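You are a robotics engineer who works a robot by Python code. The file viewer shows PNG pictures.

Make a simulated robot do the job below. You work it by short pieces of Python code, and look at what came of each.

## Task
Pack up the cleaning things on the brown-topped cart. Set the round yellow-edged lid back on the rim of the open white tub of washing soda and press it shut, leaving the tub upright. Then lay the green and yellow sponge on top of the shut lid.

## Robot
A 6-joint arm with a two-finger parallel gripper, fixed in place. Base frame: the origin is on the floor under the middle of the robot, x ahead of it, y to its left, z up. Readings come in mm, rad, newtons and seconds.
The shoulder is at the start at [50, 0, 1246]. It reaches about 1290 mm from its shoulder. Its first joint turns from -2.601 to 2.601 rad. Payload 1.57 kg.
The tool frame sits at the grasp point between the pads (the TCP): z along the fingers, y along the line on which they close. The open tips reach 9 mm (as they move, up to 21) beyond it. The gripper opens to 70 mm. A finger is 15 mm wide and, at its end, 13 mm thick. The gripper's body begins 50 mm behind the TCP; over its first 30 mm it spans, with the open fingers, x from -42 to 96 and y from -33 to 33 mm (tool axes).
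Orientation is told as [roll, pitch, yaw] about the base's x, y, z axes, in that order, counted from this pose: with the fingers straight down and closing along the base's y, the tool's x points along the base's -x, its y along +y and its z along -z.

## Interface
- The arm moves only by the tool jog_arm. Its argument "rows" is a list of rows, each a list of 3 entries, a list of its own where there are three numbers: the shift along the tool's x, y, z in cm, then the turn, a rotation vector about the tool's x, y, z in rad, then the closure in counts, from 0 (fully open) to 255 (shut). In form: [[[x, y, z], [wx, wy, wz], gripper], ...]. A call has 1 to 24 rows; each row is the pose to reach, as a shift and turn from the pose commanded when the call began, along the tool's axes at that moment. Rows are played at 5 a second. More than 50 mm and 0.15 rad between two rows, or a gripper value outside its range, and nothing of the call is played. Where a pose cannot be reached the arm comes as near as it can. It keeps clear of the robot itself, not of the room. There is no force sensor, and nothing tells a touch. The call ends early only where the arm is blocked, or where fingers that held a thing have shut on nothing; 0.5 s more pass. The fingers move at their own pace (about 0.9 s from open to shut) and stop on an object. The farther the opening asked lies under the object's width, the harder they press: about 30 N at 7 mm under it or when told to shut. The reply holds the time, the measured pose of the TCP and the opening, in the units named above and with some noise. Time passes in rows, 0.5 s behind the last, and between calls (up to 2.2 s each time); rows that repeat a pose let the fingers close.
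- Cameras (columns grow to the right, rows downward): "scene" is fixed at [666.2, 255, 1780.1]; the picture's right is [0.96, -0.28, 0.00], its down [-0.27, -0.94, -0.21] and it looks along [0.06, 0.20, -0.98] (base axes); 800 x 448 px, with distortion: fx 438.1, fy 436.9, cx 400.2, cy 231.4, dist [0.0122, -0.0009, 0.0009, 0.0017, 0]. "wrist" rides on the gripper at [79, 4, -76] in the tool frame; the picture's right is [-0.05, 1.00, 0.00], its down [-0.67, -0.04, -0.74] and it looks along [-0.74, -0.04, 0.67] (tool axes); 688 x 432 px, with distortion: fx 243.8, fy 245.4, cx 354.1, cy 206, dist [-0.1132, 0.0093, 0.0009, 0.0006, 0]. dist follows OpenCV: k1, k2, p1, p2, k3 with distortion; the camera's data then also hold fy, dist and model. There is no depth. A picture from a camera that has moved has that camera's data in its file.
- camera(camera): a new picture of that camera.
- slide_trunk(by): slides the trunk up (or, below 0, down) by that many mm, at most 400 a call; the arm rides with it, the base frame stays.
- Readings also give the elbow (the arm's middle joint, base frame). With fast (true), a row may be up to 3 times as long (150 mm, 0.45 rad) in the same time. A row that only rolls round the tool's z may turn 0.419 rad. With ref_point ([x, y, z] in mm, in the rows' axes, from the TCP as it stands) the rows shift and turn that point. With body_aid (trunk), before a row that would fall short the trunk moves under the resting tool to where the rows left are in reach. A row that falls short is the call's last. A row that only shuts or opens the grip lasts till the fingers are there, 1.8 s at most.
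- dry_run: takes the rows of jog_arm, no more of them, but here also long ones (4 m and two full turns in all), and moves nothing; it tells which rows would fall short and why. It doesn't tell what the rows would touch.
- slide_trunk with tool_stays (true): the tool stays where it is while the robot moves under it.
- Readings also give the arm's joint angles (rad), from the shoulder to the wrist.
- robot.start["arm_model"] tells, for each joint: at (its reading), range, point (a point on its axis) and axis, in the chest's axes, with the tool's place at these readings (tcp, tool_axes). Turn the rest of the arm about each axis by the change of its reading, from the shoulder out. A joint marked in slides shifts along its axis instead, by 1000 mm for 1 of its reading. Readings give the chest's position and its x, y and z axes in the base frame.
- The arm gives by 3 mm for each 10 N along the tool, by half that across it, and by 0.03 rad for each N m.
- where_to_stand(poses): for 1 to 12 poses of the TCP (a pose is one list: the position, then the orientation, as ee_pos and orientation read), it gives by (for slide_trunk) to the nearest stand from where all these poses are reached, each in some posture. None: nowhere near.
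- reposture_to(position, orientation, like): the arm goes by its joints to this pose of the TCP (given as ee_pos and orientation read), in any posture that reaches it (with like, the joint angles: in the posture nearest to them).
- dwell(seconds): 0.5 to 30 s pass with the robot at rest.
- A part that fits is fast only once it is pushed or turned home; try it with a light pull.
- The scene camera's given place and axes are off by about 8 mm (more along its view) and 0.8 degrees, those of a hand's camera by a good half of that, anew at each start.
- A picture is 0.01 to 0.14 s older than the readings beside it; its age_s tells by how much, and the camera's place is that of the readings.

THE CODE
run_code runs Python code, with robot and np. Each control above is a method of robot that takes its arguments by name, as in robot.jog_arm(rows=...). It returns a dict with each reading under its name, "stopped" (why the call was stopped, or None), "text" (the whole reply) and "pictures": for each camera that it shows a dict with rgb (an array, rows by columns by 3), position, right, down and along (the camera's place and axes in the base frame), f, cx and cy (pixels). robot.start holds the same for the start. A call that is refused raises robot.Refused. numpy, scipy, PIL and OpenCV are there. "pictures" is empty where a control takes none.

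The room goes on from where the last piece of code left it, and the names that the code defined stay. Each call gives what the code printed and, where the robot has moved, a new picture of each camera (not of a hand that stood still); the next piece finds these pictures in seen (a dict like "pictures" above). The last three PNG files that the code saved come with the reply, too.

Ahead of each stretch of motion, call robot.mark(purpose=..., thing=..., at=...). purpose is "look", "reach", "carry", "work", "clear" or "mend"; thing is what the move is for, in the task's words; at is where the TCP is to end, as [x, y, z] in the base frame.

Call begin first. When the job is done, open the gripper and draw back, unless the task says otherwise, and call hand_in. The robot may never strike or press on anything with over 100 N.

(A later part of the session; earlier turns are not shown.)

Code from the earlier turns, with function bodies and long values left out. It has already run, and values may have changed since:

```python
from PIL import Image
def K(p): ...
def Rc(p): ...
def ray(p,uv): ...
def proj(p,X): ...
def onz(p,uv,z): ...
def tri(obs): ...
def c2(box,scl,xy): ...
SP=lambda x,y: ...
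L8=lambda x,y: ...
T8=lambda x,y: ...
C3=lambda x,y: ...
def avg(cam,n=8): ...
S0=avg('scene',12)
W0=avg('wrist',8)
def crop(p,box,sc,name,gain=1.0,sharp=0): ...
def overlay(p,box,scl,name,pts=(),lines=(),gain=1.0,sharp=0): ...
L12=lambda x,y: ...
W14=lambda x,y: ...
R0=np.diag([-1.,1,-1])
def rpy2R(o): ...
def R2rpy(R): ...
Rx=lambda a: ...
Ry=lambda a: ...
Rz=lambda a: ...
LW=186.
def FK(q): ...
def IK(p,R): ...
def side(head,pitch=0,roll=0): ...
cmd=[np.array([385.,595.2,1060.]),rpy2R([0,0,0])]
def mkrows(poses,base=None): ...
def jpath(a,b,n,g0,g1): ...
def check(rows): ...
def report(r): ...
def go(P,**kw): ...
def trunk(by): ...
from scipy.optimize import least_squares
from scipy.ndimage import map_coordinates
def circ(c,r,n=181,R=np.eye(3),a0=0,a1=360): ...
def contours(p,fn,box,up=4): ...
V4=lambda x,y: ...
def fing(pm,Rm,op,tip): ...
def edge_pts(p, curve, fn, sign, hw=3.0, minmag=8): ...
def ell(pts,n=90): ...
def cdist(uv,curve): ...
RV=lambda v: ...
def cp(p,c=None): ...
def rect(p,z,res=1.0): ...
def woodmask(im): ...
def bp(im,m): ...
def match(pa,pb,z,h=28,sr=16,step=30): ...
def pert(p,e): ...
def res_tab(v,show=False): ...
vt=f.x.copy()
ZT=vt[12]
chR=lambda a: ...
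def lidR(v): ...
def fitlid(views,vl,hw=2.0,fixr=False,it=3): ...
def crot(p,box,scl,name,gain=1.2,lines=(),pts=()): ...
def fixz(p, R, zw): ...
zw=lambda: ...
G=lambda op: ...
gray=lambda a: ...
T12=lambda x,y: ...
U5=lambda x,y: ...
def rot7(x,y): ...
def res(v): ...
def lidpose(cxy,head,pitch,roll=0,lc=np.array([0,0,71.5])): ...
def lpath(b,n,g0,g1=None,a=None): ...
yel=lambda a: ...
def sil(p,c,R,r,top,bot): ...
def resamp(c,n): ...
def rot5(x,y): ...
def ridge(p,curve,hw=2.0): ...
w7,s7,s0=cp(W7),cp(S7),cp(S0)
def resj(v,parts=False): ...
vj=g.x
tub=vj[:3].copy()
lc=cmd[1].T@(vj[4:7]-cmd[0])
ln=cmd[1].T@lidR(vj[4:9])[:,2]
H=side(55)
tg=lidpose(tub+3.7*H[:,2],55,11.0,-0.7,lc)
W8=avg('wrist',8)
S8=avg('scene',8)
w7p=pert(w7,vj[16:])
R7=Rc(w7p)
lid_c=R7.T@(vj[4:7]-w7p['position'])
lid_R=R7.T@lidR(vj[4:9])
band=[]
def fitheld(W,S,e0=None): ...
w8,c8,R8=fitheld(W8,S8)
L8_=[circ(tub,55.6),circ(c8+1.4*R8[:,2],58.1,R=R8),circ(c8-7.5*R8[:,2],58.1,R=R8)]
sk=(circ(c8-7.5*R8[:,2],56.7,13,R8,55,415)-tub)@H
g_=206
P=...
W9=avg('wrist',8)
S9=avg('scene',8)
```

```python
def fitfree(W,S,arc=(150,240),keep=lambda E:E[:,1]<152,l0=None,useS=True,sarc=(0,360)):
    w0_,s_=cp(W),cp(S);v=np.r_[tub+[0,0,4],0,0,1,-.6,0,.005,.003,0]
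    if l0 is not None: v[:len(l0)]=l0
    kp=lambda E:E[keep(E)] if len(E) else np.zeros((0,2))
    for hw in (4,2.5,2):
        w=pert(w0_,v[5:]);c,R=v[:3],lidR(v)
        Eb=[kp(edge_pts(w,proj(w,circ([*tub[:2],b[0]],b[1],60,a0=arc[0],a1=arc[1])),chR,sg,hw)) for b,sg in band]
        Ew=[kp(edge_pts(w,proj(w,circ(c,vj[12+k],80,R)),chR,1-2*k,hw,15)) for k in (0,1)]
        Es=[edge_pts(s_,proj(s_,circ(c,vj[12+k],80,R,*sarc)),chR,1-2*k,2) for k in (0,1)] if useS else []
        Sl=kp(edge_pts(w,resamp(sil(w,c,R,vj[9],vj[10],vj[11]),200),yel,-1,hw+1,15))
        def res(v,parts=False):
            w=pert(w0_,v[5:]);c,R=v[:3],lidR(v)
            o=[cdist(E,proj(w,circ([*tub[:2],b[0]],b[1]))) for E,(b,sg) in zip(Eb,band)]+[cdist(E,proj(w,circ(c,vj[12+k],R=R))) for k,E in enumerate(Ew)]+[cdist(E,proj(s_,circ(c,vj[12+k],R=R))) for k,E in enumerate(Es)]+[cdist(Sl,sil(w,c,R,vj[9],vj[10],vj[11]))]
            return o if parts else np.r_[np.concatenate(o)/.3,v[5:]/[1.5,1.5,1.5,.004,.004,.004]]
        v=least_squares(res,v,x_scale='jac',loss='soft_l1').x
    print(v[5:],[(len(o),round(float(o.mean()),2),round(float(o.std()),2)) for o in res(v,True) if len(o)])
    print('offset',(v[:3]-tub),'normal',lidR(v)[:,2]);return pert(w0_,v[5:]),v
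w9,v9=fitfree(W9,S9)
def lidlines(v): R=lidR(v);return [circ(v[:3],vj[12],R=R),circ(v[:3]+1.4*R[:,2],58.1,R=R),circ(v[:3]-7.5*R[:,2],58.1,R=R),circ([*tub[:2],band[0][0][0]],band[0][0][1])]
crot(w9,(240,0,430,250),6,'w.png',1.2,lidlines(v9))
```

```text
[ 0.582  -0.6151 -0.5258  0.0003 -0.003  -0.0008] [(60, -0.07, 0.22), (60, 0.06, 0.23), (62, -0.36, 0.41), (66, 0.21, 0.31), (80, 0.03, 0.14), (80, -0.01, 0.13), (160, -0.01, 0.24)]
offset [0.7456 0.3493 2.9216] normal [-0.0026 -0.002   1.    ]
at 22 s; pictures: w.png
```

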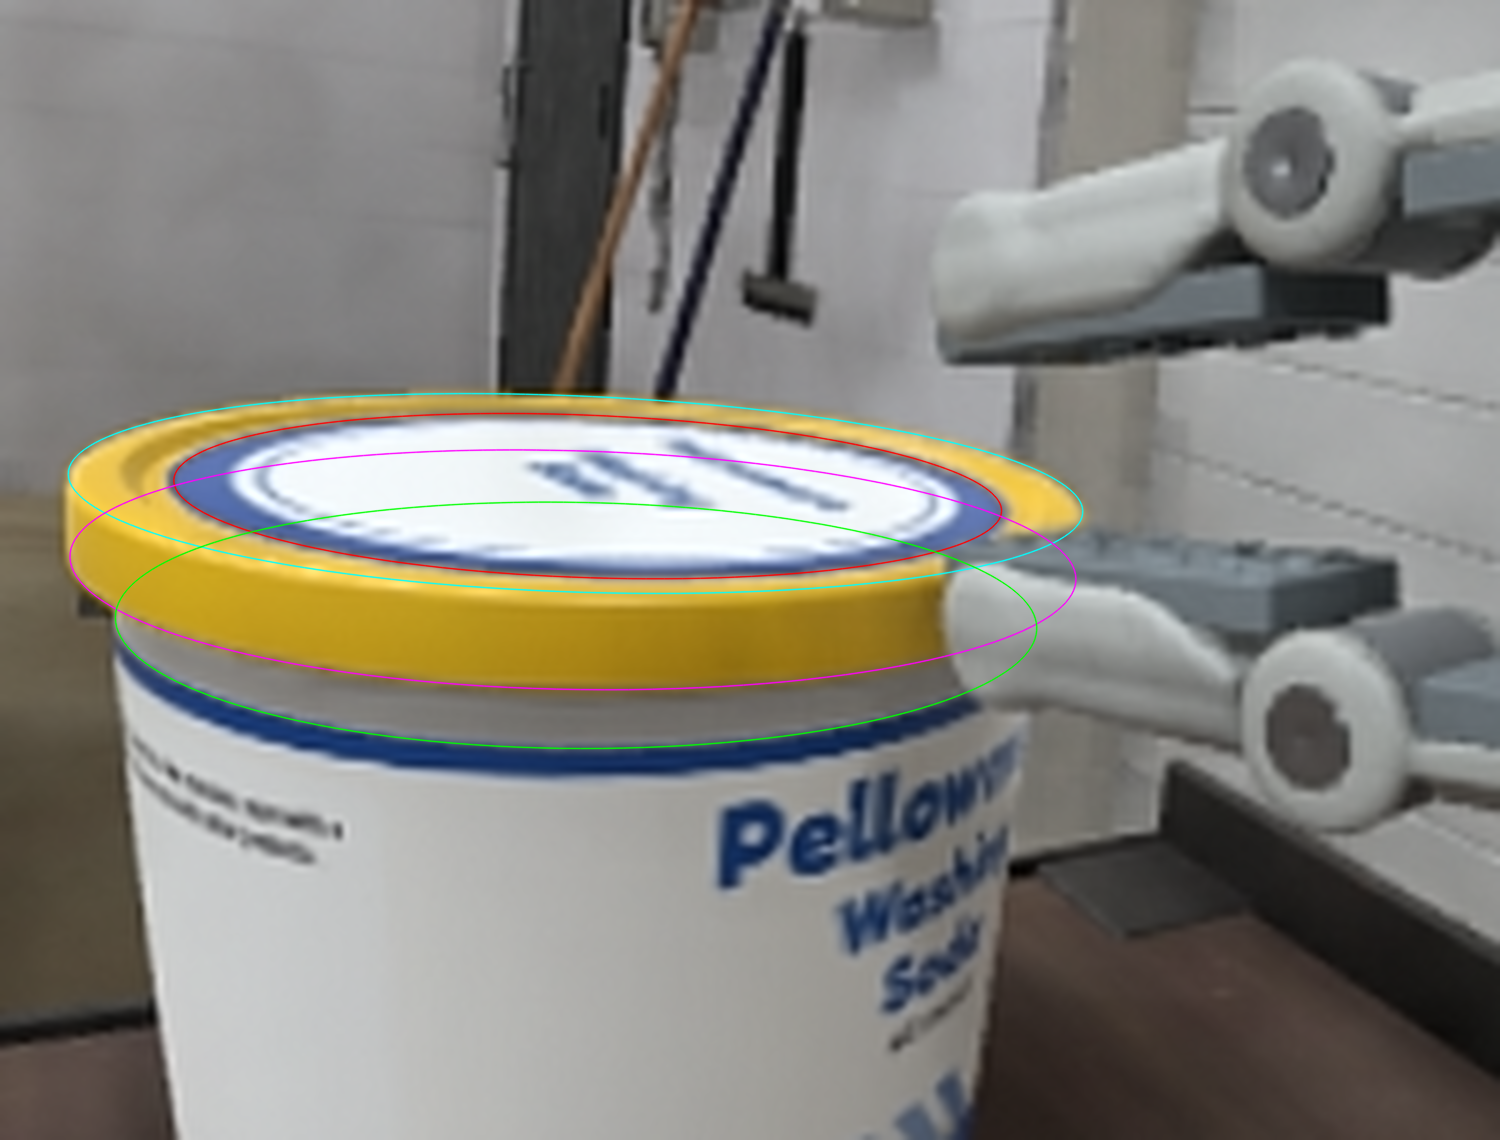

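```python
def down(head,tilt): return Rz(np.radians(head))@Ry(-np.radians(tilt))@R0
hd=np.degrees(np.arctan2(tub[1],tub[0]-50));rad=np.array([np.cos(np.radians(hd)),np.sin(np.radians(hd)),0])
Rpr=down(hd,25);ppr=tub-3*rad;ppr[2]=zw()+LW*Rpr[2,2]
print(IK(ppr,Rpr))
P=jpath(cmd,(ppr,Rpr),13,206,255);print(check(mkrows(P)));d=robot.dry_run(rows=mkrows(P))['text'];print(d)
if d.startswith('every row'):
    robot.mark(purpose='reach',thing='round yellow-edged lid',at=(ppr+[0,0,150]).tolist())
    trunk(150);ppr[2]+=150
    P=jpath(cmd,(ppr,Rpr),13,255,255)
    r10=go(P);W10=avg('wrist',8);S10=avg('scene',8)
    overlay(cp(W10),(200,0,520,260),4,'w.png',lines=lidlines(v9))
```

```text
[   0.5235 1100.461   964.       -0.       -1.1345    0.    ]
[18.759  0.15 ]
every row is in reach
time: 23.9
ee_pos: [1016.2, 512.5, 1078.9]
orientation: [1.38, -0.013, -0.605]
opening: 13.5
joint angles: [-0.398, 0.0, 0.225, 0.229, 1.227, -0.593, 0.276]
elbow: [820.7, 323.2, 1112.8]
trunk travel left (down, up): [-609.0, 361.0]
chest position: [-1.6, 0.2, 1113.8]
chest axes: [[1.0, 0.0, -0.0002], [0.0, 1.0, -0.0001], [0.0002, 0.0001, 1.0]]
cmd [1015.9426  510.9423 1078.5095] err [0.2574 1.5577 0.3905] [-0.0012  0.0033 -0.0017]
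steps [18.759  0.15 ]
time: 26.8
ee_pos: [1072.3, 589.8, 943.8]
orientation: [-0.001, -0.435, 0.521]
opening: 0.0
joint angles: [-0.524, 0.0, 0.309, 0.312, -0.002, -1.136, 0.002]
elbow: [917.5, 499.8, 1114.6]
joints allow a turn about the tool's z of: [2.967, -2.967]
trunk travel left (down, up): [-609.0, 361.0]
chest position: [-1.5, 0.2, 1114.2]
chest axes: [[1.0, 0.0, -0.0003], [0.0, 1.0, -0.0001], [0.0003, 0.0001, 1.0]]
cmd [1071.1405  589.4686  945.4268] err [ 1.1595  0.3314 -1.6268] [0.0021 0.0013 0.0023]
at 27 s; pictures: scene, wrist, w.png
```

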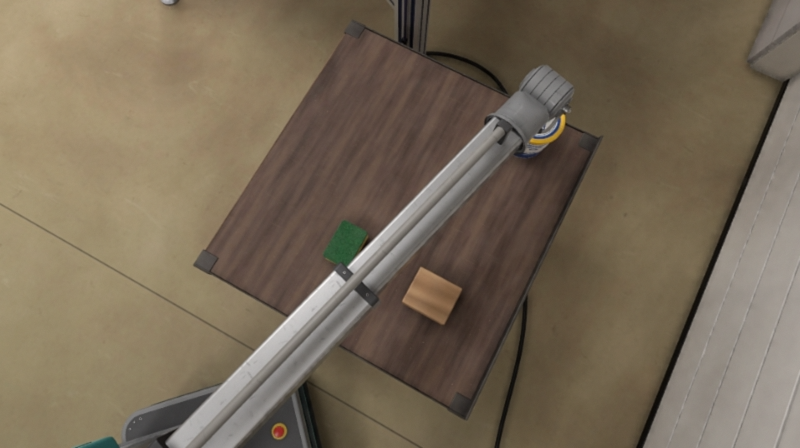

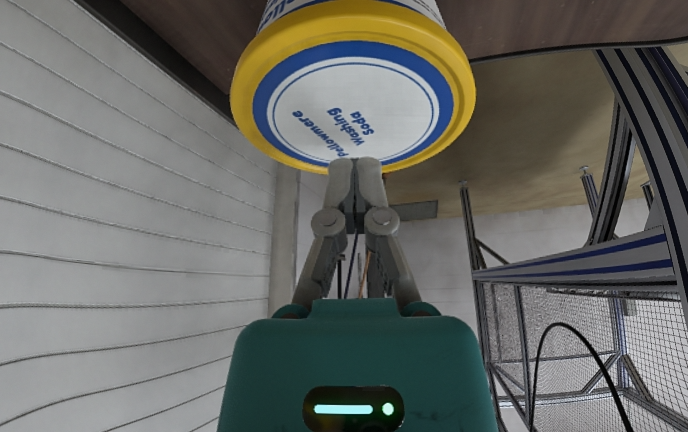

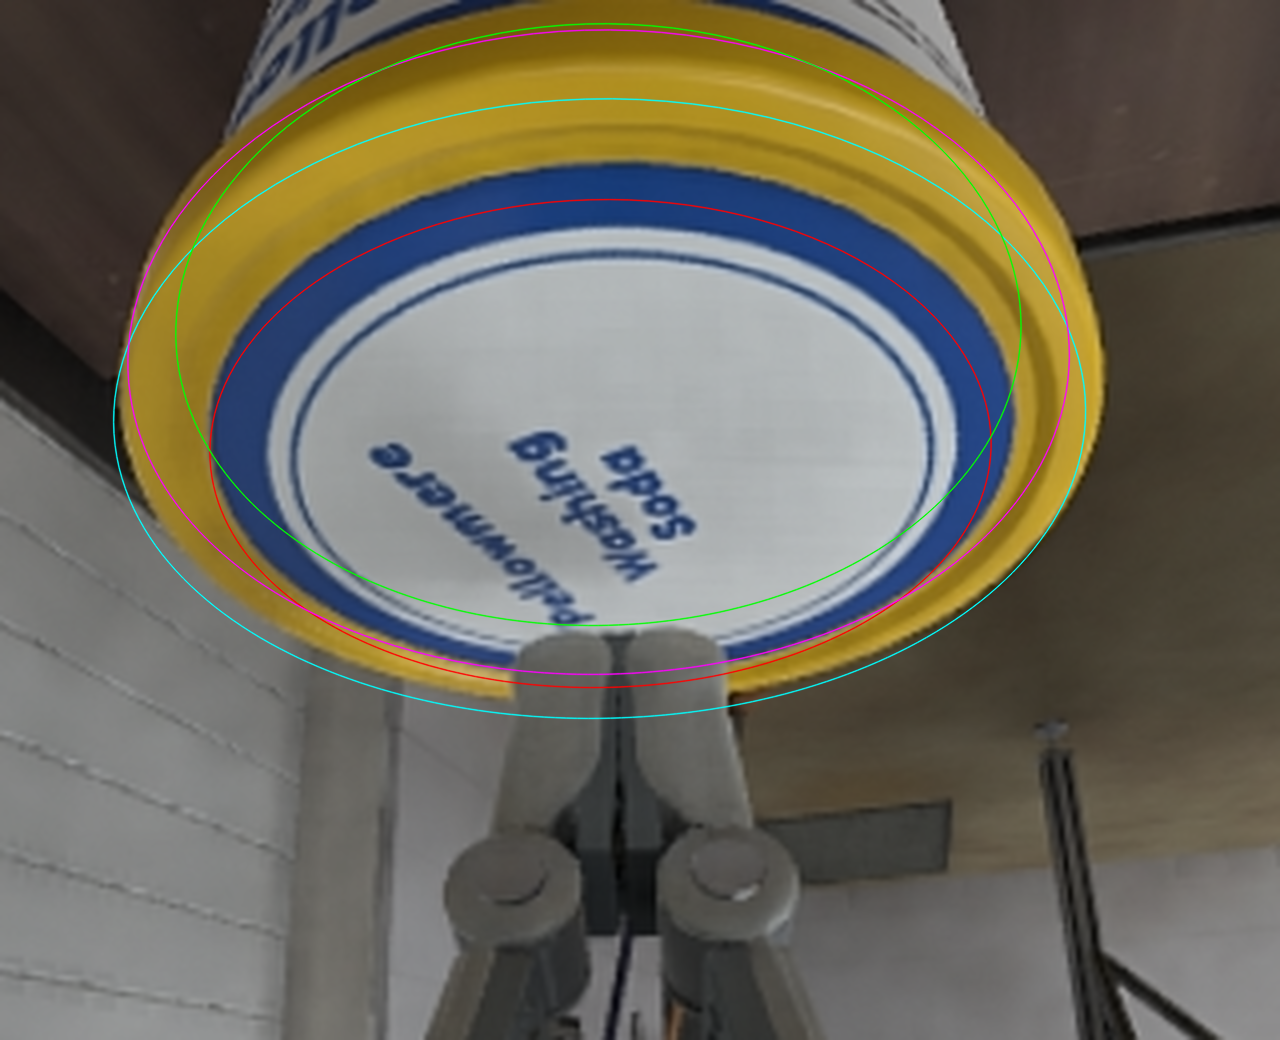

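```python
def fitw(W,c0,hw0=6):
    w=cp(W);v=np.r_[c0,0,0]
    kp=lambda E:E[~((E[:,1]>153)&(abs(E[:,0]-355)<32))]
    for hw in (hw0,4,2.5):
        Ew=[kp(edge_pts(w,proj(w,circ(v[:3],vj[12+k],120,lidR(v))),chR,1-2*k,hw,15)) for k in (0,1)]
        Sl=kp(edge_pts(w,resamp(sil(w,v[:3],lidR(v),vj[9],vj[10],vj[11]),200),yel,-1,hw+1,15))
        def res(v): return np.concatenate([cdist(E,proj(w,circ(v[:3],(48.3,42.3)[k],R=lidR(v)))) for k,E in enumerate(Ew)]+[cdist(Sl,sil(w,v[:3],lidR(v),vj[9],vj[10],vj[11]))])
        g=least_squares(res,v,x_scale='jac',loss='soft_l1',f_scale=.3);v=g.x
    print('lid',v,g.fun.std());return w,v
w10,v10=fitw(W10,v9[:3]-3*rad-[0,0,1.5])
pm=np.array(r10['ee_pos']);Rm=rpy2R(r10['orientation']);print('lid in tool',Rm.T@(v10[:3]-pm),'tip edge',pm+Rm@[6.5,0,20.5], proj(w10,pm+Rm@[6.5,0,20.5]))
print('cam in tool',Rm.T@(W10['position']-pm))
overlay(w10,(200,0,520,260),4,'w.png',lines=lidlines(v10)[:3])
Image.fromarray(np.hstack([crop(S9,(495,85,580,170),8,None),crop(S10,(495,85,580,170),8,None)])).save('s.png')
```

```text
lid [1071.8605  591.6098  905.7853   -0.0013    0.0032] 0.42997546562798633
lid in tool [15.5486  1.8231 34.6915] tip edge [1074.6904  591.1482  922.47  ] [350.2004 158.151 ]
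cam in tool [ 79.9578   4.4958 -78.0698]
at 27 s; pictures: w.png, s.png
```

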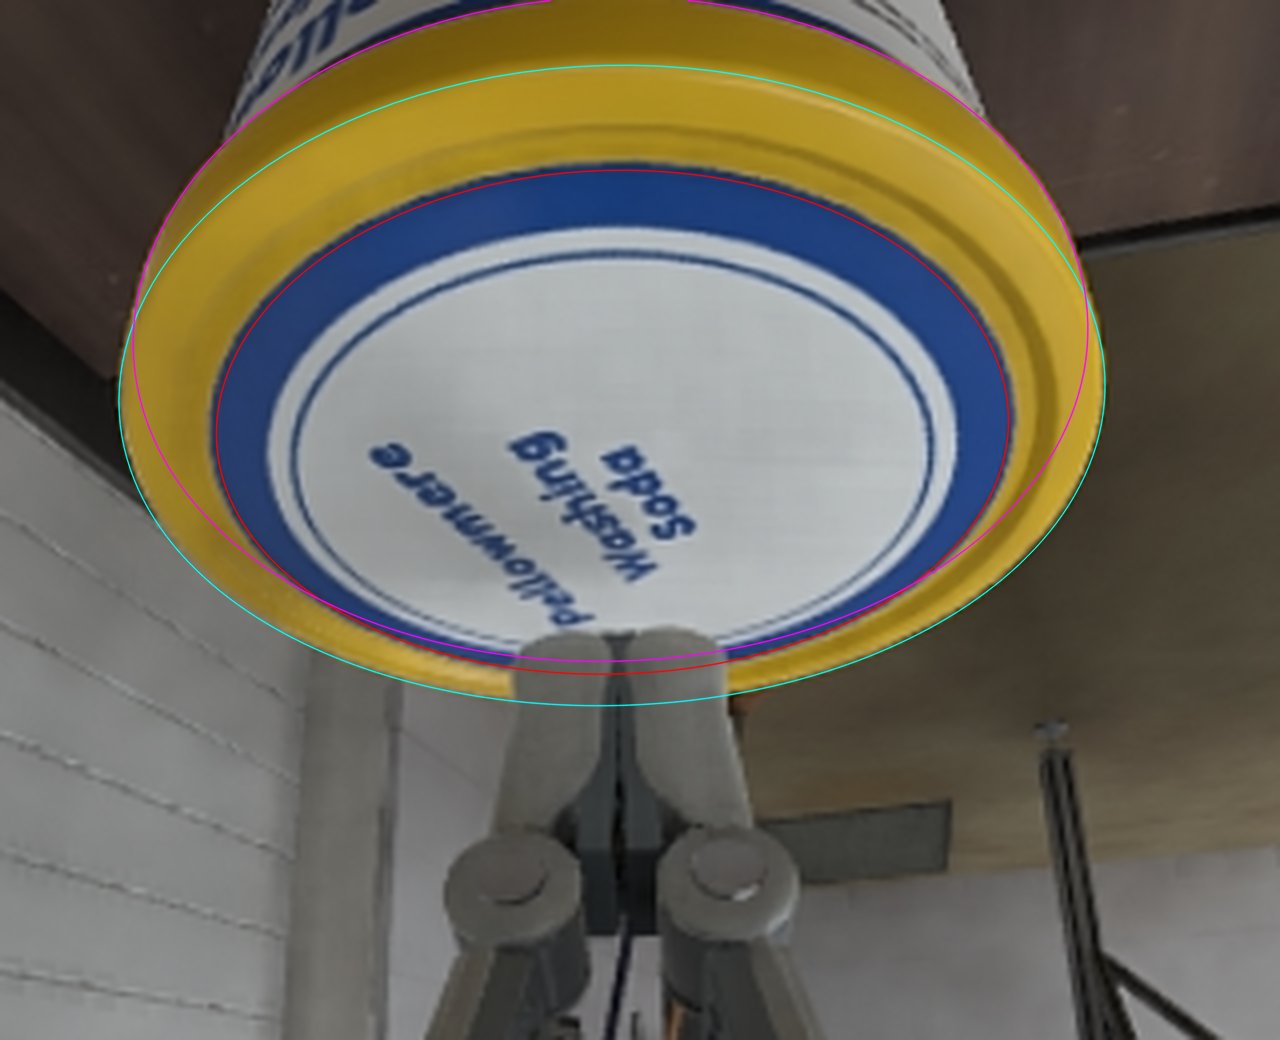

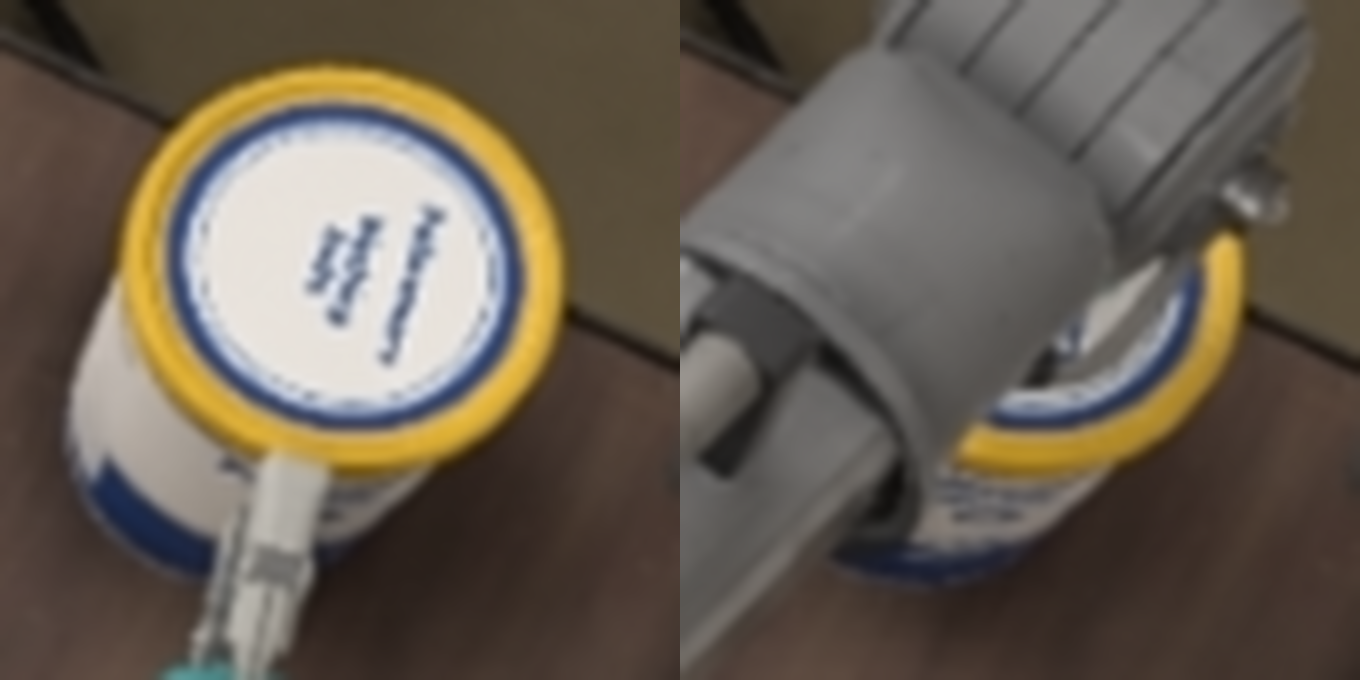

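```python
robot.mark(purpose='work',thing='round yellow-edged lid',at=[float(ppr[0]),float(ppr[1]),928.])
r11=trunk(-24);print(r11['stopped']);W11=avg('wrist',8);S11=avg('scene',8)
w11,v11=fitw(W11,v10[:3])
overlay(w11,(200,0,520,260),4,'w.png',lines=lidlines(v11)[:3])
Image.fromarray(np.hstack([crop(S10,(495,85,580,170),8,None),crop(S11,(495,85,580,170),8,None)])).save('s.png')
```

```text
time: 27.7
ee_pos: [1071.9, 589.6, 926.6]
orientation: [0.001, -0.449, 0.523]
opening: 0.0
joint angles: [-0.524, 0.0, 0.309, 0.312, -0.002, -1.122, 0.003]
elbow: [914.0, 499.3, 1091.5]
trunk travel left (down, up): [-585.0, 385.0]
chest position: [-3.1, -1.0, 1090.3]
chest axes: [[1.0, 0.0, 0.0026], [0.0, 1.0, 0.0014], [-0.0026, -0.0014, 1.0]]
cmd [1071.1405  589.4686  921.4268] err [0.7595 0.1314 5.1732] [-0.0008 -0.0127  0.0005]
None
lid [1070.4442  592.6059  904.9157   -0.0013    0.0004] 0.4111923962958505
at 28 s; pictures: scene, wrist, w.png, s.png
```

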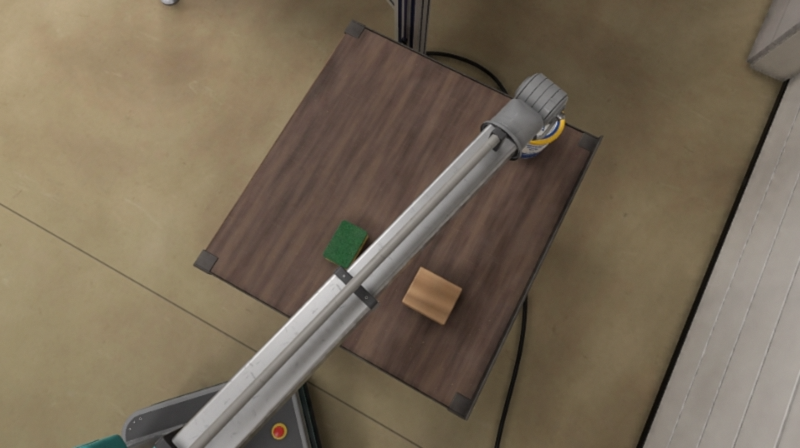

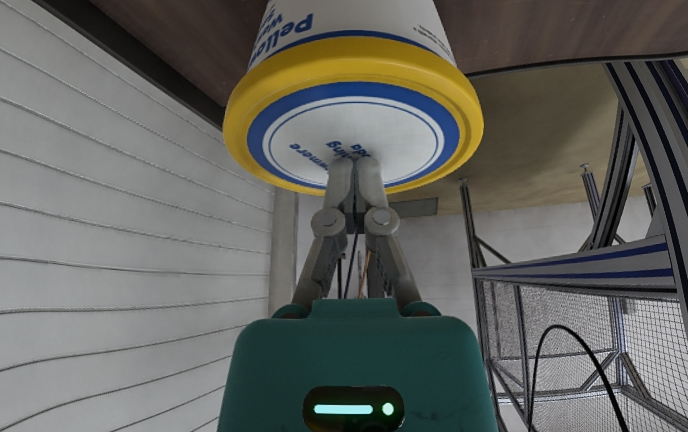

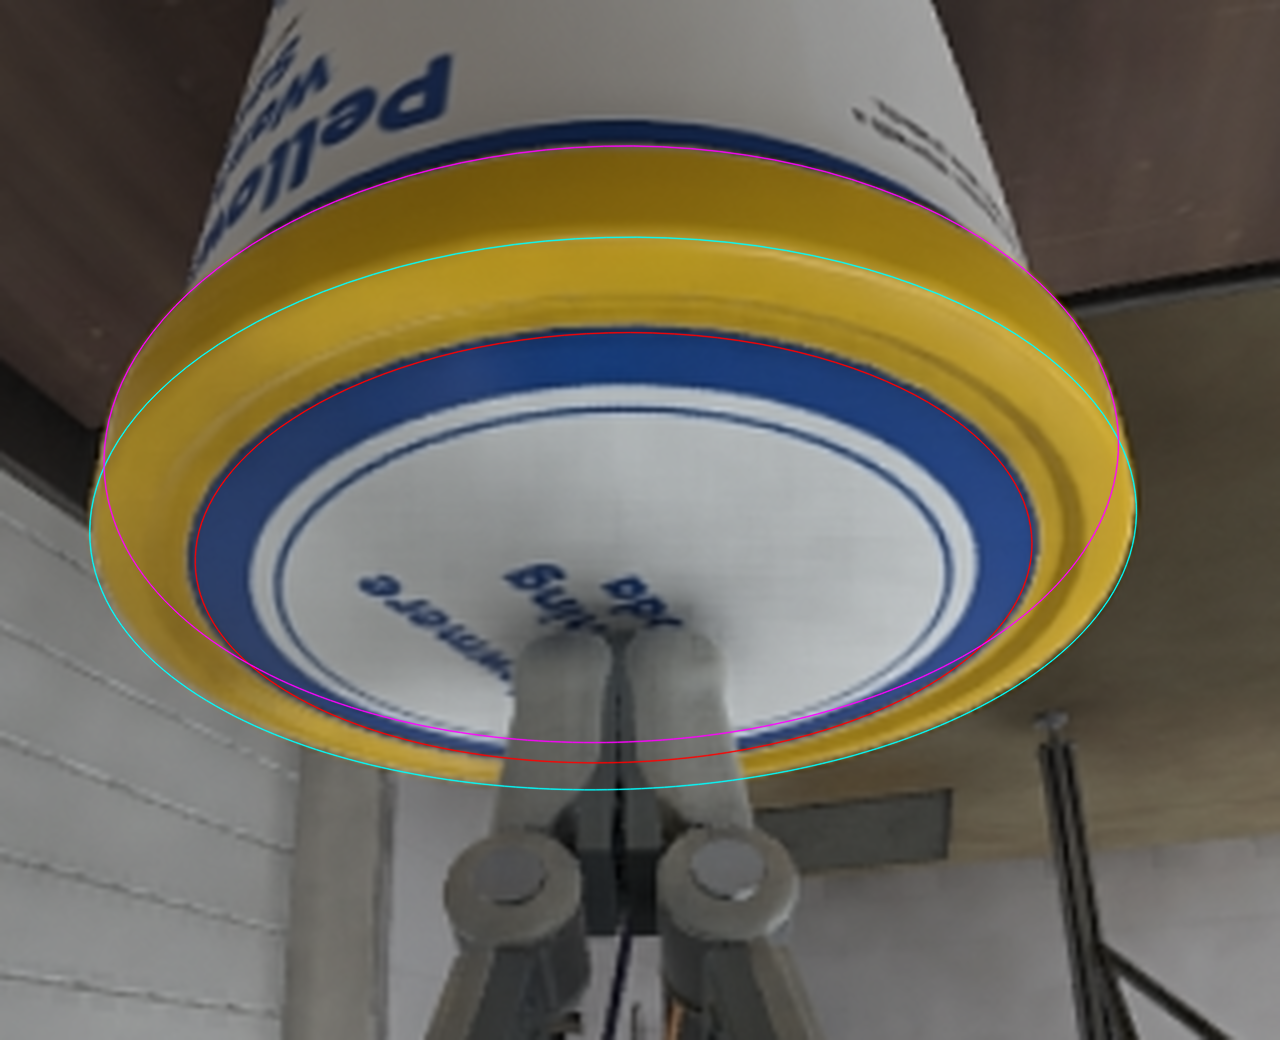

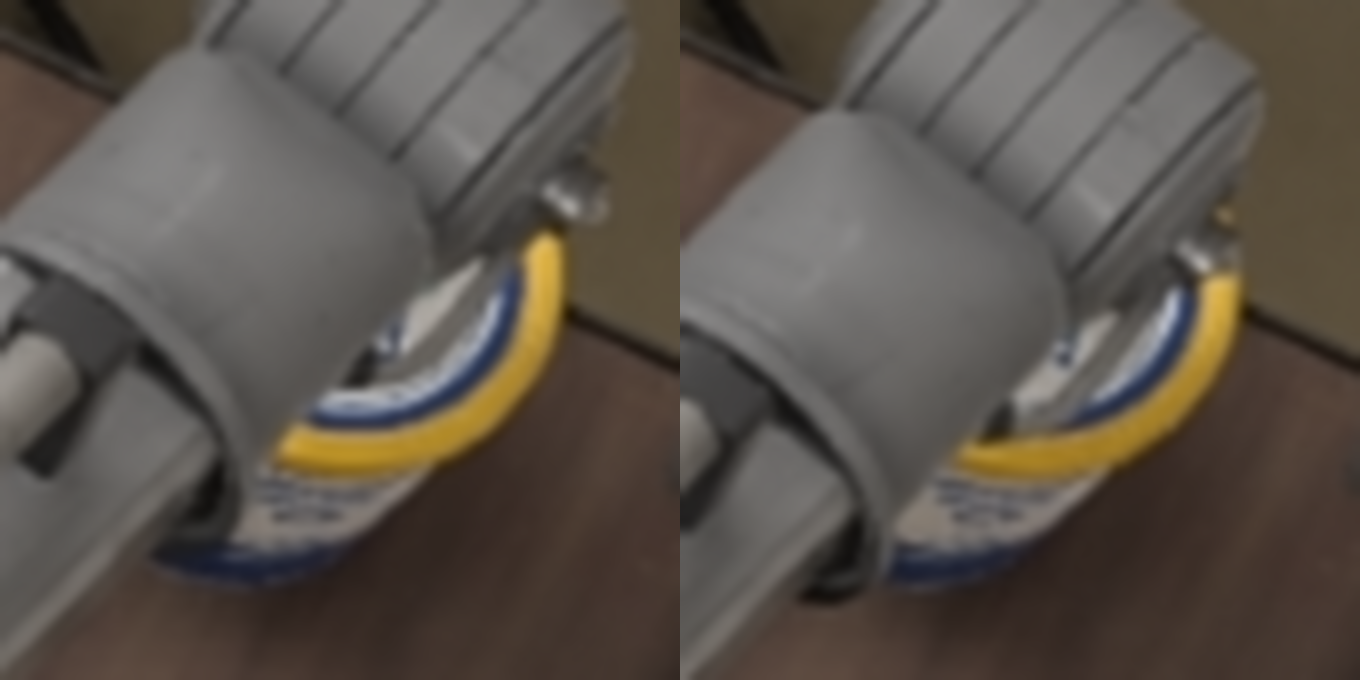

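```python
def bandrel(w,v,a0=160,a1=260):
    R=lidR(v);c=v[:3];z=-17
    for hw in (3,2):
        E=edge_pts(w,proj(w,circ(c+z*R[:,2],53.46,100,R,a0,a1)),lambda a:a[...,2],1,hw,5)
        g=least_squares(lambda x:cdist(E,proj(w,circ(c+x[0]*R[:,2],53.46,R=R))),[z],loss='soft_l1',f_scale=.2);z=g.x[0]
    return len(E),round(z,2),round(g.fun.std(),2)
for a in ((170,185),(185,200),(200,220),(220,235),(235,250)):
    print(a,'W9',bandrel(w9,v9,*a) if a[1]<240 else None,'W10',bandrel(w10,v10,*a) if a[0]!=200 else None,'W11',bandrel(w11,v11,*a))
def shift(A,B,box):
    a=gray(A['flt']).astype(np.float32);b=gray(B['flt']).astype(np.float32)
    ys,xs=np.mgrid[box[1]:box[3],box[0]:box[2]]
    g=least_squares(lambda x:(x[2]*map_coordinates(b,[ys+x[1],xs+x[0]],order=3,output=float)+x[3]-a[ys,xs]).ravel(),[0.01,0.01,1,0],diff_step=None);return g.x[:2]
for nm,box in (('lid edge',(548,128,562,140)),('tub text',(527,146,542,152)),('tub foot',(522,153,538,160))):
    print(nm,shift(S9,S10,box),shift(S10,S11,box))
```

```text
(170, 185) W9 (100, np.float64(-17.72), np.float64(0.25)) W10 (96, np.float64(-18.84), np.float64(0.42)) W11 (100, np.float64(-16.67), np.float64(0.22))
(185, 200) W9 (100, np.float64(-17.62), np.float64(0.2)) W10 (18, np.float64(-18.57), np.float64(0.09)) W11 (100, np.float64(-16.57), np.float64(0.15))
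(200, 220) W9 (100, np.float64(-17.62), np.float64(0.26)) W10 None W11 (100, np.float64(-16.56), np.float64(0.15))
(220, 235) W9 (100, np.float64(-17.63), np.float64(0.27)) W10 (63, np.float64(-18.51), np.float64(0.12)) W11 (100, np.float64(-16.59), np.float64(0.14))
(235, 250) W9 None W10 (80, np.float64(-19.07), np.float64(0.52)) W11 (99, np.float64(-16.88), np.float64(0.47))
lid edge [0.1404 0.1422] [-0.4118  0.4027]
tub text [-0.9157  1.4905] [0.0064 0.007 ]
tub foot [-2.1659  1.5681] [0.0148 0.0023]
at 28 s; pictures: none, as the robot has not moved
```

```python
r12=trunk(-4);print(r12['stopped']);W12=avg('wrist',8);S12=avg('scene',8)
w12,v12=fitw(W12,v11[:3])
for a in ((170,185),(185,200),(200,220),(220,235),(235,250)): print(a,bandrel(w12,v12,*a))
for nm,box in (('lid edge',(550,131,562,141)),('tub text',(527,146,542,152)),('tub foot',(522,153,538,160))):
    print(nm,shift(S10,S11,box),shift(S10,S12,box))
```

```text
time: 28.7
ee_pos: [1071.4, 589.3, 926.4]
orientation: [-0.002, -0.479, 0.521]
opening: 0.0
joint angles: [-0.524, 0.0, 0.307, 0.311, -0.002, -1.094, 0.003]
elbow: [913.0, 499.4, 1084.8]
trunk travel left (down, up): [-582.0, 388.0]
chest position: [-3.4, -2.1, 1085.7]
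chest axes: [[1.0, 0.0, 0.0039], [0.0, 1.0, 0.0021], [-0.0039, -0.0021, 1.0]]
stopped: the arm was blocked; the commanded pose is now the measured one
cmd [1071.1405  589.4686  917.4268] err [ 0.2595 -0.1686  8.9732] [ 0.0031 -0.0427  0.0023]
the arm was blocked; the commanded pose is now the measured one
lid [1071.5601  590.3592  903.9341   -0.0025    0.0058] 0.42346077109668706
(170, 185) (100, np.float64(-16.62), np.float64(0.14))
(185, 200) (100, np.float64(-16.53), np.float64(0.16))
(200, 220) (100, np.float64(-16.53), np.float64(0.18))
(220, 235) (100, np.float64(-16.53), np.float64(0.13))
(235, 250) (100, np.float64(-16.71), np.float64(0.27))
lid edge [ 0.0249 -0.0219] [ 0.0406 -0.0236]
tub text [0.0064 0.007 ] [-0.0058  0.0448]
tub foot [0.0148 0.0023] [-0.2661  0.0198]
at 29 s; pictures: scene, wrist
```

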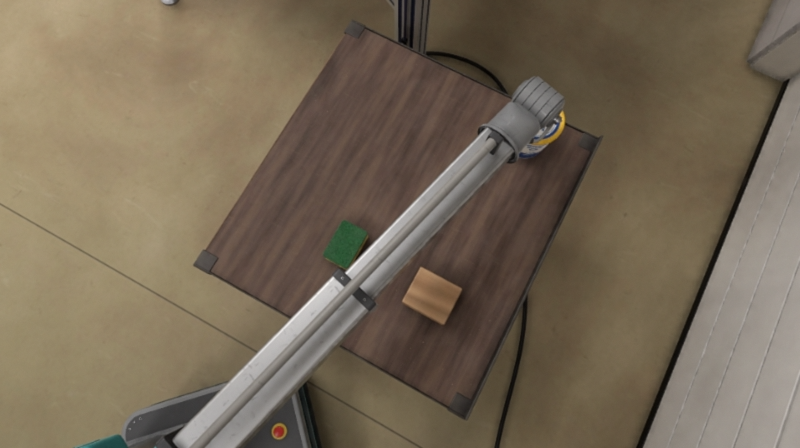

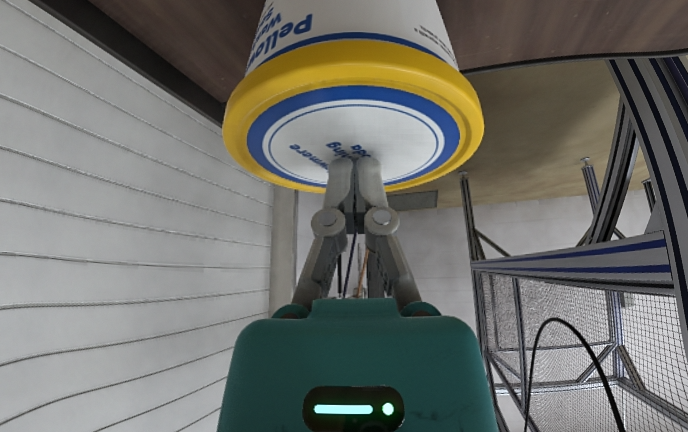

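```python
cmd[0],cmd[1]=np.array(r12['ee_pos'],float),rpy2R(r12['orientation'])
robot.mark(purpose='clear',thing='round yellow-edged lid',at=(cmd[0]+[0,0,28]).tolist())
r13=trunk(28);print(r13['stopped']);W13=avg('wrist',8);S13=avg('scene',8)
w13,v13=fitw(W13,v11[:3])
for a in ((170,185),(185,195),(222,235),(235,250)):
    try: print(a,bandrel(w13,v13,*a))
    except Exception as e: print(a,'not in view')
for nm,box in (('lid edge',(548,128,562,140)),('lid edge',(550,131,562,141)),('tub text',(527,146,542,152))):
    print(nm,shift(S10,S13,box))
Image.fromarray(np.vstack([crop(W10,(210,0,500,110),5,None,1.5),crop(W13,(210,0,500,110),5,None,1.5)])).save('w.png')
Image.fromarray(np.hstack([crop(S10,(515,105,575,165),12,None),crop(S13,(515,105,575,165),12,None)])).save('s.png')
```

```text
time: 29.6
ee_pos: [1073.9, 591.9, 946.9]
orientation: [0.0, -0.46, 0.521]
opening: 0.0
joint angles: [-0.524, 0.0, 0.309, 0.312, -0.002, -1.112, 0.003]
elbow: [914.7, 501.7, 1114.4]
trunk travel left (down, up): [-610.0, 360.0]
chest position: [-0.3, 0.5, 1114.2]
chest axes: [[1.0, 0.0, -0.0002], [0.0, 1.0, -0.0001], [0.0002, 0.0001, 1.0]]
cmd [1071.4  589.3  954.4] err [ 2.5  2.6 -7.5] [-0.002  0.019 -0.   ]
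None
lid [1071.3059  590.1412  904.9032   -0.0027    0.0009] 0.4438217027159282
(170, 185) not in view
(185, 195) not in view
(222, 235) not in view
(235, 250) (30, np.float64(-19.96), np.float64(0.78))
lid edge [-0.3471  0.3271]
lid edge [-0.0104 -0.0227]
tub text [-0.058   0.0334]
at 30 s; pictures: scene, wrist, w.png, s.png
```

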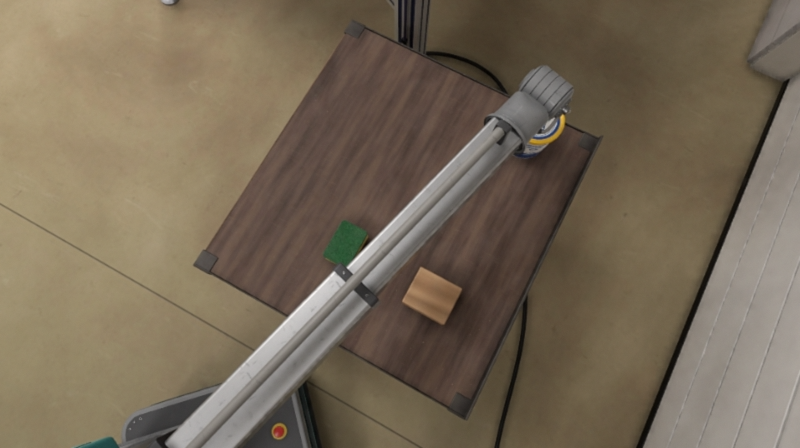

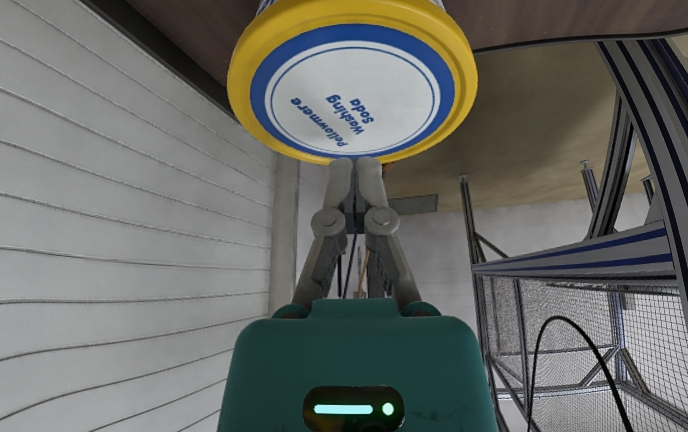

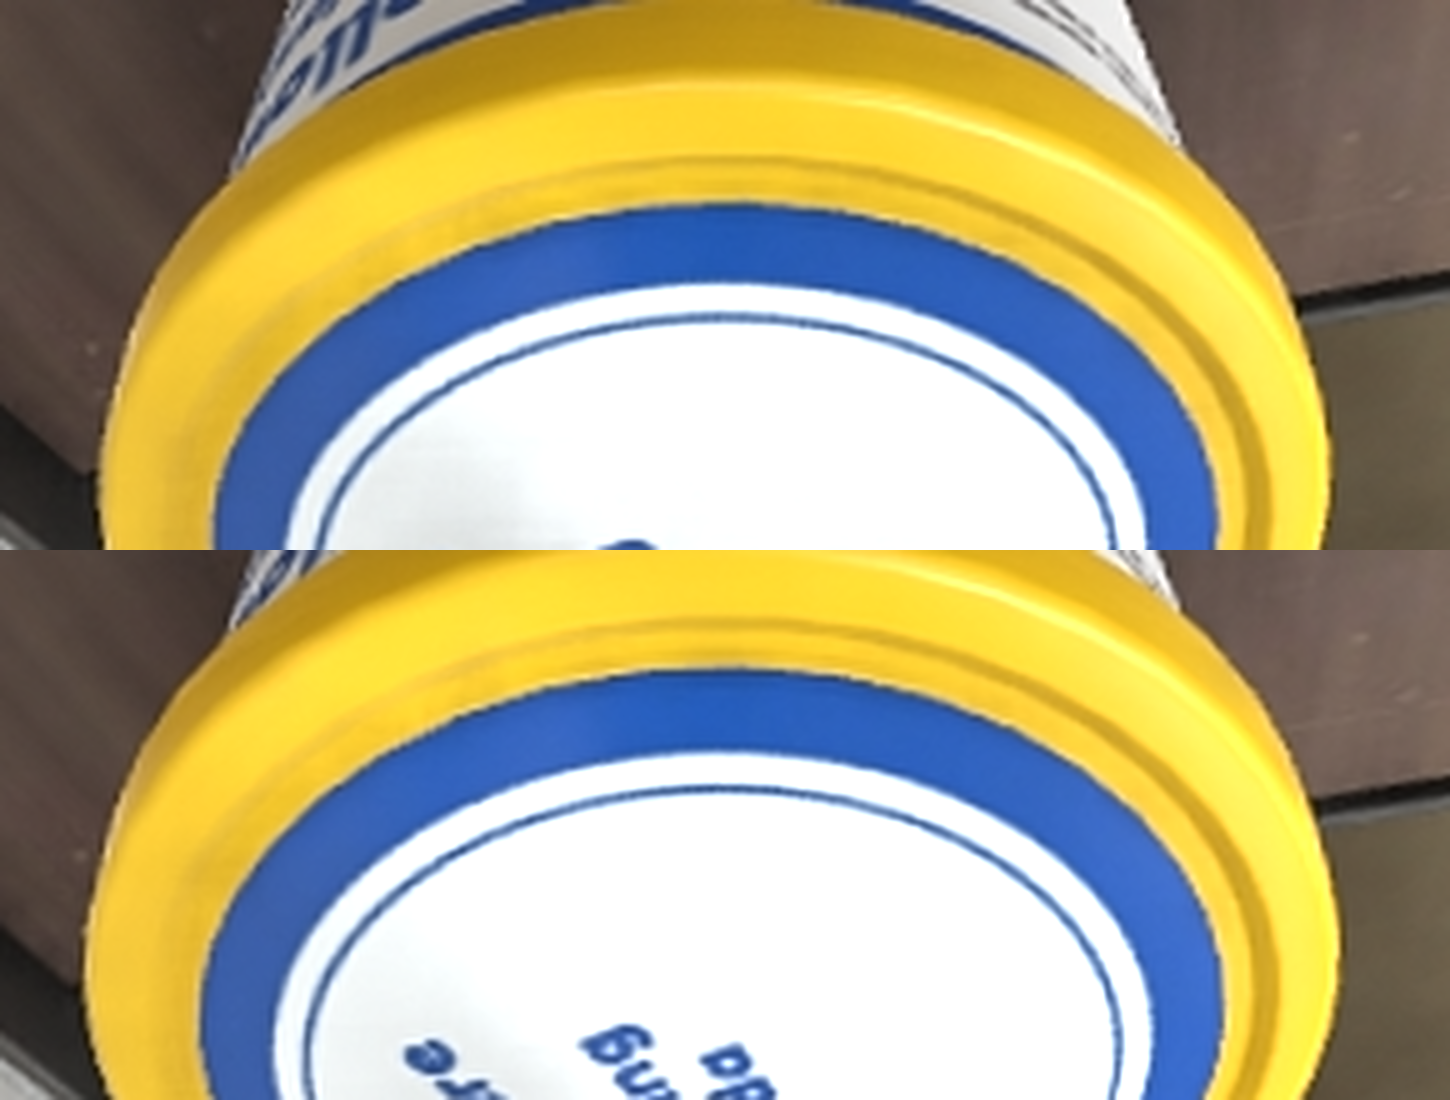

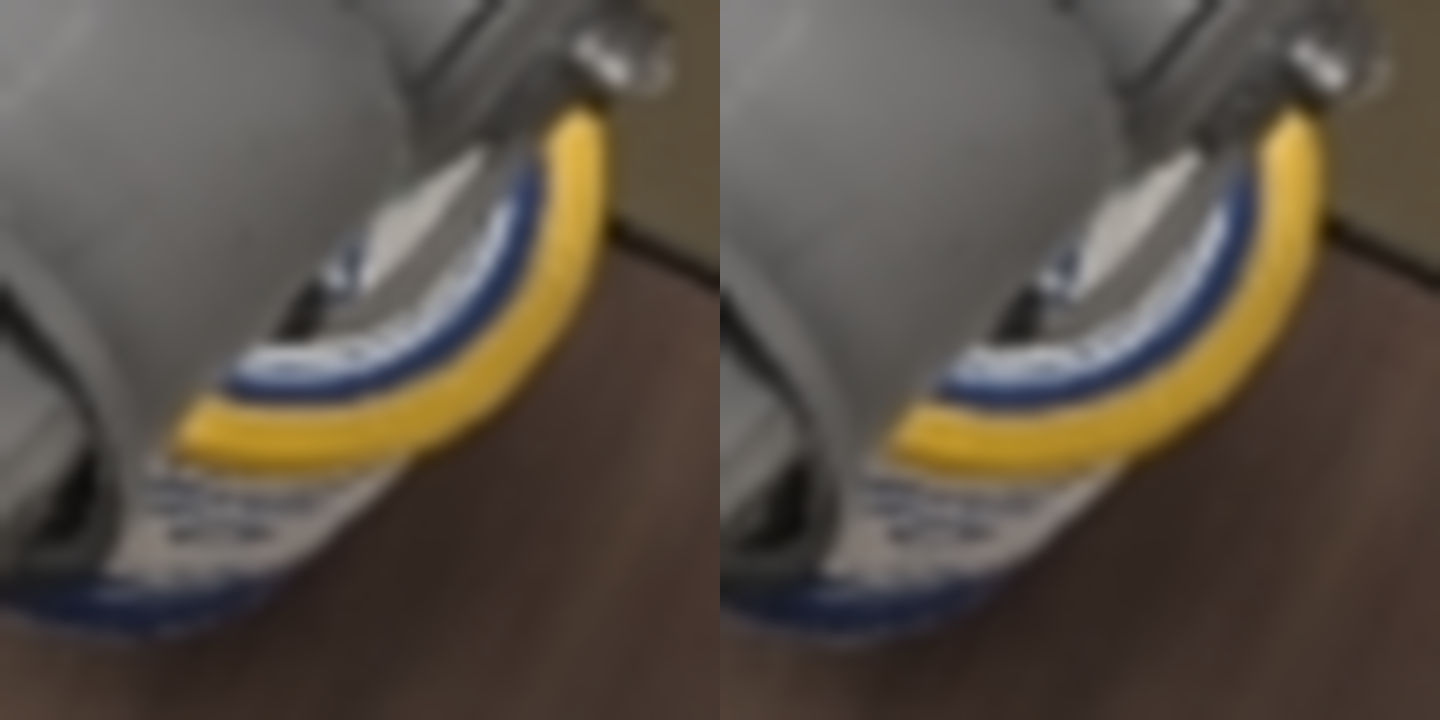

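```python
cmd[0],cmd[1]=np.array([1073.2,591.0,948.3]),rpy2R([0,-0.46,0.5235]);print(IK(*cmd))
w0c=pert(cp(W0),vt[13:19]);s0=cp(S0)
grn=lambda a:a[...,1]-a[...,0]
def rrect(c,L,Wd,ang,rc=5,n=8):
    pts=[]
    for k,(sx,sy) in enumerate(((1,1),(-1,1),(-1,-1),(1,-1))):
        for t in np.linspace(k*np.pi/2,(k+1)*np.pi/2,n): pts.append([sx*(L/2-rc)+rc*np.cos(t),sy*(Wd/2-rc)+rc*np.sin(t),0])
    pts.append(pts[0]);return np.array(c)+np.array(pts)@Rz(ang).T
vs=np.array([598,460,826,95,64,np.radians(45)])
for hw in (3,2):
    Es=edge_pts(s0,resamp(proj(s0,rrect(vs[:3],*vs[3:])),120),grn,-1,hw,4)
    Ew=edge_pts(w0c,resamp(proj(w0c,rrect(vs[:3],*vs[3:])),120),grn,-1,hw,5);Ew=Ew[(Ew[:,0]>286)|(Ew[:,1]<174)]
    g=least_squares(lambda v:np.r_[cdist(Es,proj(s0,rrect(v[:3],*v[3:]))),cdist(Ew,proj(w0c,rrect(v[:3],*v[3:])))],vs,x_scale='jac',loss='soft_l1',f_scale=.3);vs=g.x
print(vs,np.degrees(vs[5]),g.fun.std())
Lsp=[rrect(vs[:3],*vs[3:]),rrect([*vs[:2],ZT],*vs[3:])]
overlay(s0,(310,205,385,280),10,'s.png',lines=Lsp,gain=1.5);overlay(w0c,(245,145,330,220),10,'w.png',lines=Lsp,gain=1.5)
```

```text
[   0.5238 1099.0429 1114.9658   -0.0002   -1.1108    0.0003]
[599.2993 461.0373 824.9414  94.1641  65.191    0.7866] 45.06833595389331 0.45399449343053516
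at 30 s; pictures: s.png, w.png
```

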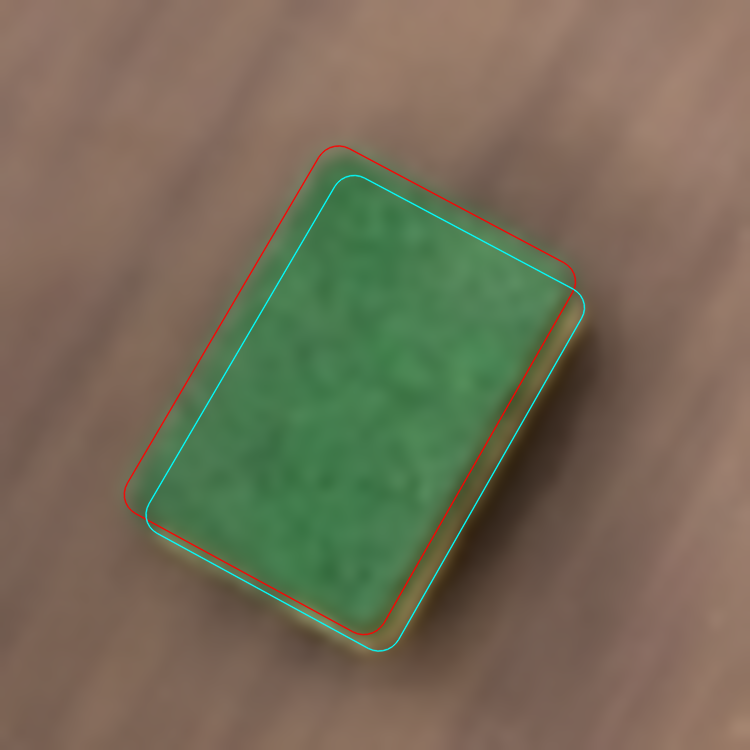

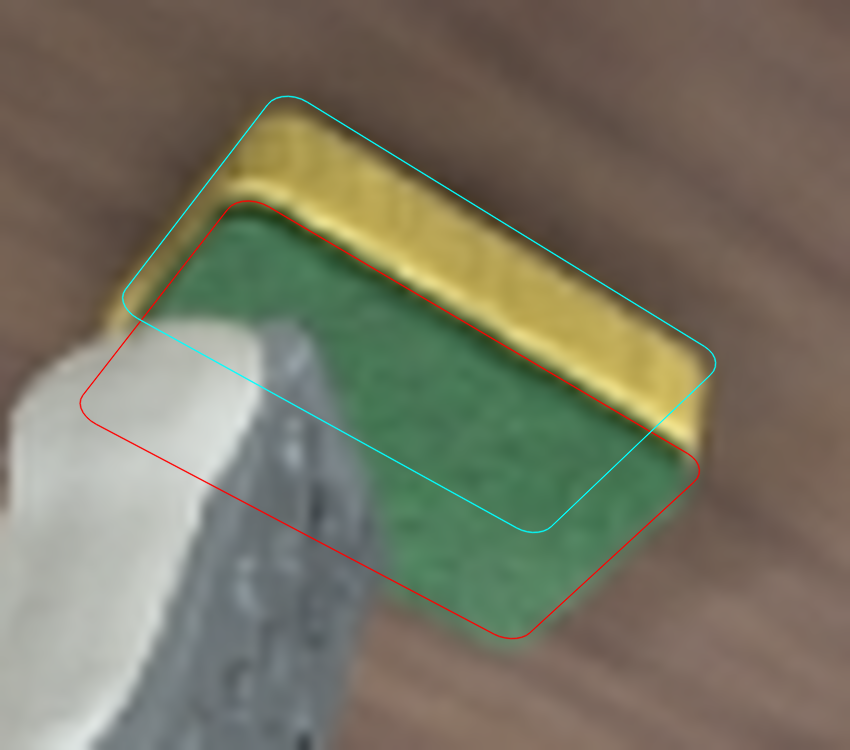

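```python
Rs=down(45,27);psp=np.array([599.0,460.0,zw()+LW*Rs[2,2]])
P=lpath((psp,Rs),14,255,0);P=[(p,R,max(0,255-32*(i+1))) for i,(p,R,_) in enumerate(P)]
print(check(mkrows(P)),robot.dry_run(rows=mkrows(P))['text'])
if check(mkrows(P))[0]>49.5:
    P=lpath((psp,Rs),15,255,0);P=[(p,R,max(0,255-32*(i+1))) for i,(p,R,_) in enumerate(P)]
robot.mark(purpose='reach',thing='green and yellow sponge',at=[599.,460.,816.])
r14=go(P);W14=avg('wrist',8);S14=avg('scene',10)
for nm,box in (('lid',(515,97,560,136)),('lid L',(509,102,525,130)),('lid R',(552,105,570,132)),('lid top',(524,91,552,106)),('tub foot',(500,136,516,153))):
    print(nm,shift(S9,S14,box))
print('px per mm down',proj(s0,v9[:3]-[0,0,1])-proj(s0,v9[:3]),'px to centre',proj(s0,[*tub[:2],v9[2]])-proj(s0,v9[:3]))
Image.fromarray(np.hstack([crop(S9,(495,85,580,170),8,None),crop(S14,(495,85,580,170),8,None)])).save('s.png')
crop(W14,(310,150,400,250),9,'w.png',1.2);Image.open('w.png').rotate(180).save('w.png')
```

```text
[48.909  0.026] every row is in reach
steps [48.909  0.026]
time: 32.8
ee_pos: [599.7, 461.6, 949.9]
orientation: [-0.004, -0.474, 0.781]
opening: 69.9
joint angles: [-0.688, 0.0, 0.075, 0.079, 0.047, -1.098, -0.106]
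elbow: [459.8, 337.5, 1116.3]
joints allow a turn about the tool's z of: [2.967, -2.793]
trunk travel left (down, up): [-610.0, 360.0]
chest position: [-0.4, 0.5, 1114.2]
chest axes: [[1.0, 0.0, -0.0001], [0.0, 1.0, -0.0001], [0.0001, 0.0001, 1.0]]
cmd [599.     460.     949.2386] err [0.7    1.6    0.6614] [ 0.006  -0.0028  0.0039]
lid [-0.3632  0.3636]
lid L [-0.3336  0.3935]
lid R [-0.384   0.3055]
lid top [-0.3724  0.3828]
tub foot [-0.0344  0.1794]
px per mm down [-0.1437  0.2161] px to centre [-0.2707  0.2344]
at 33 s; pictures: scene, wrist, s.png, w.png
```

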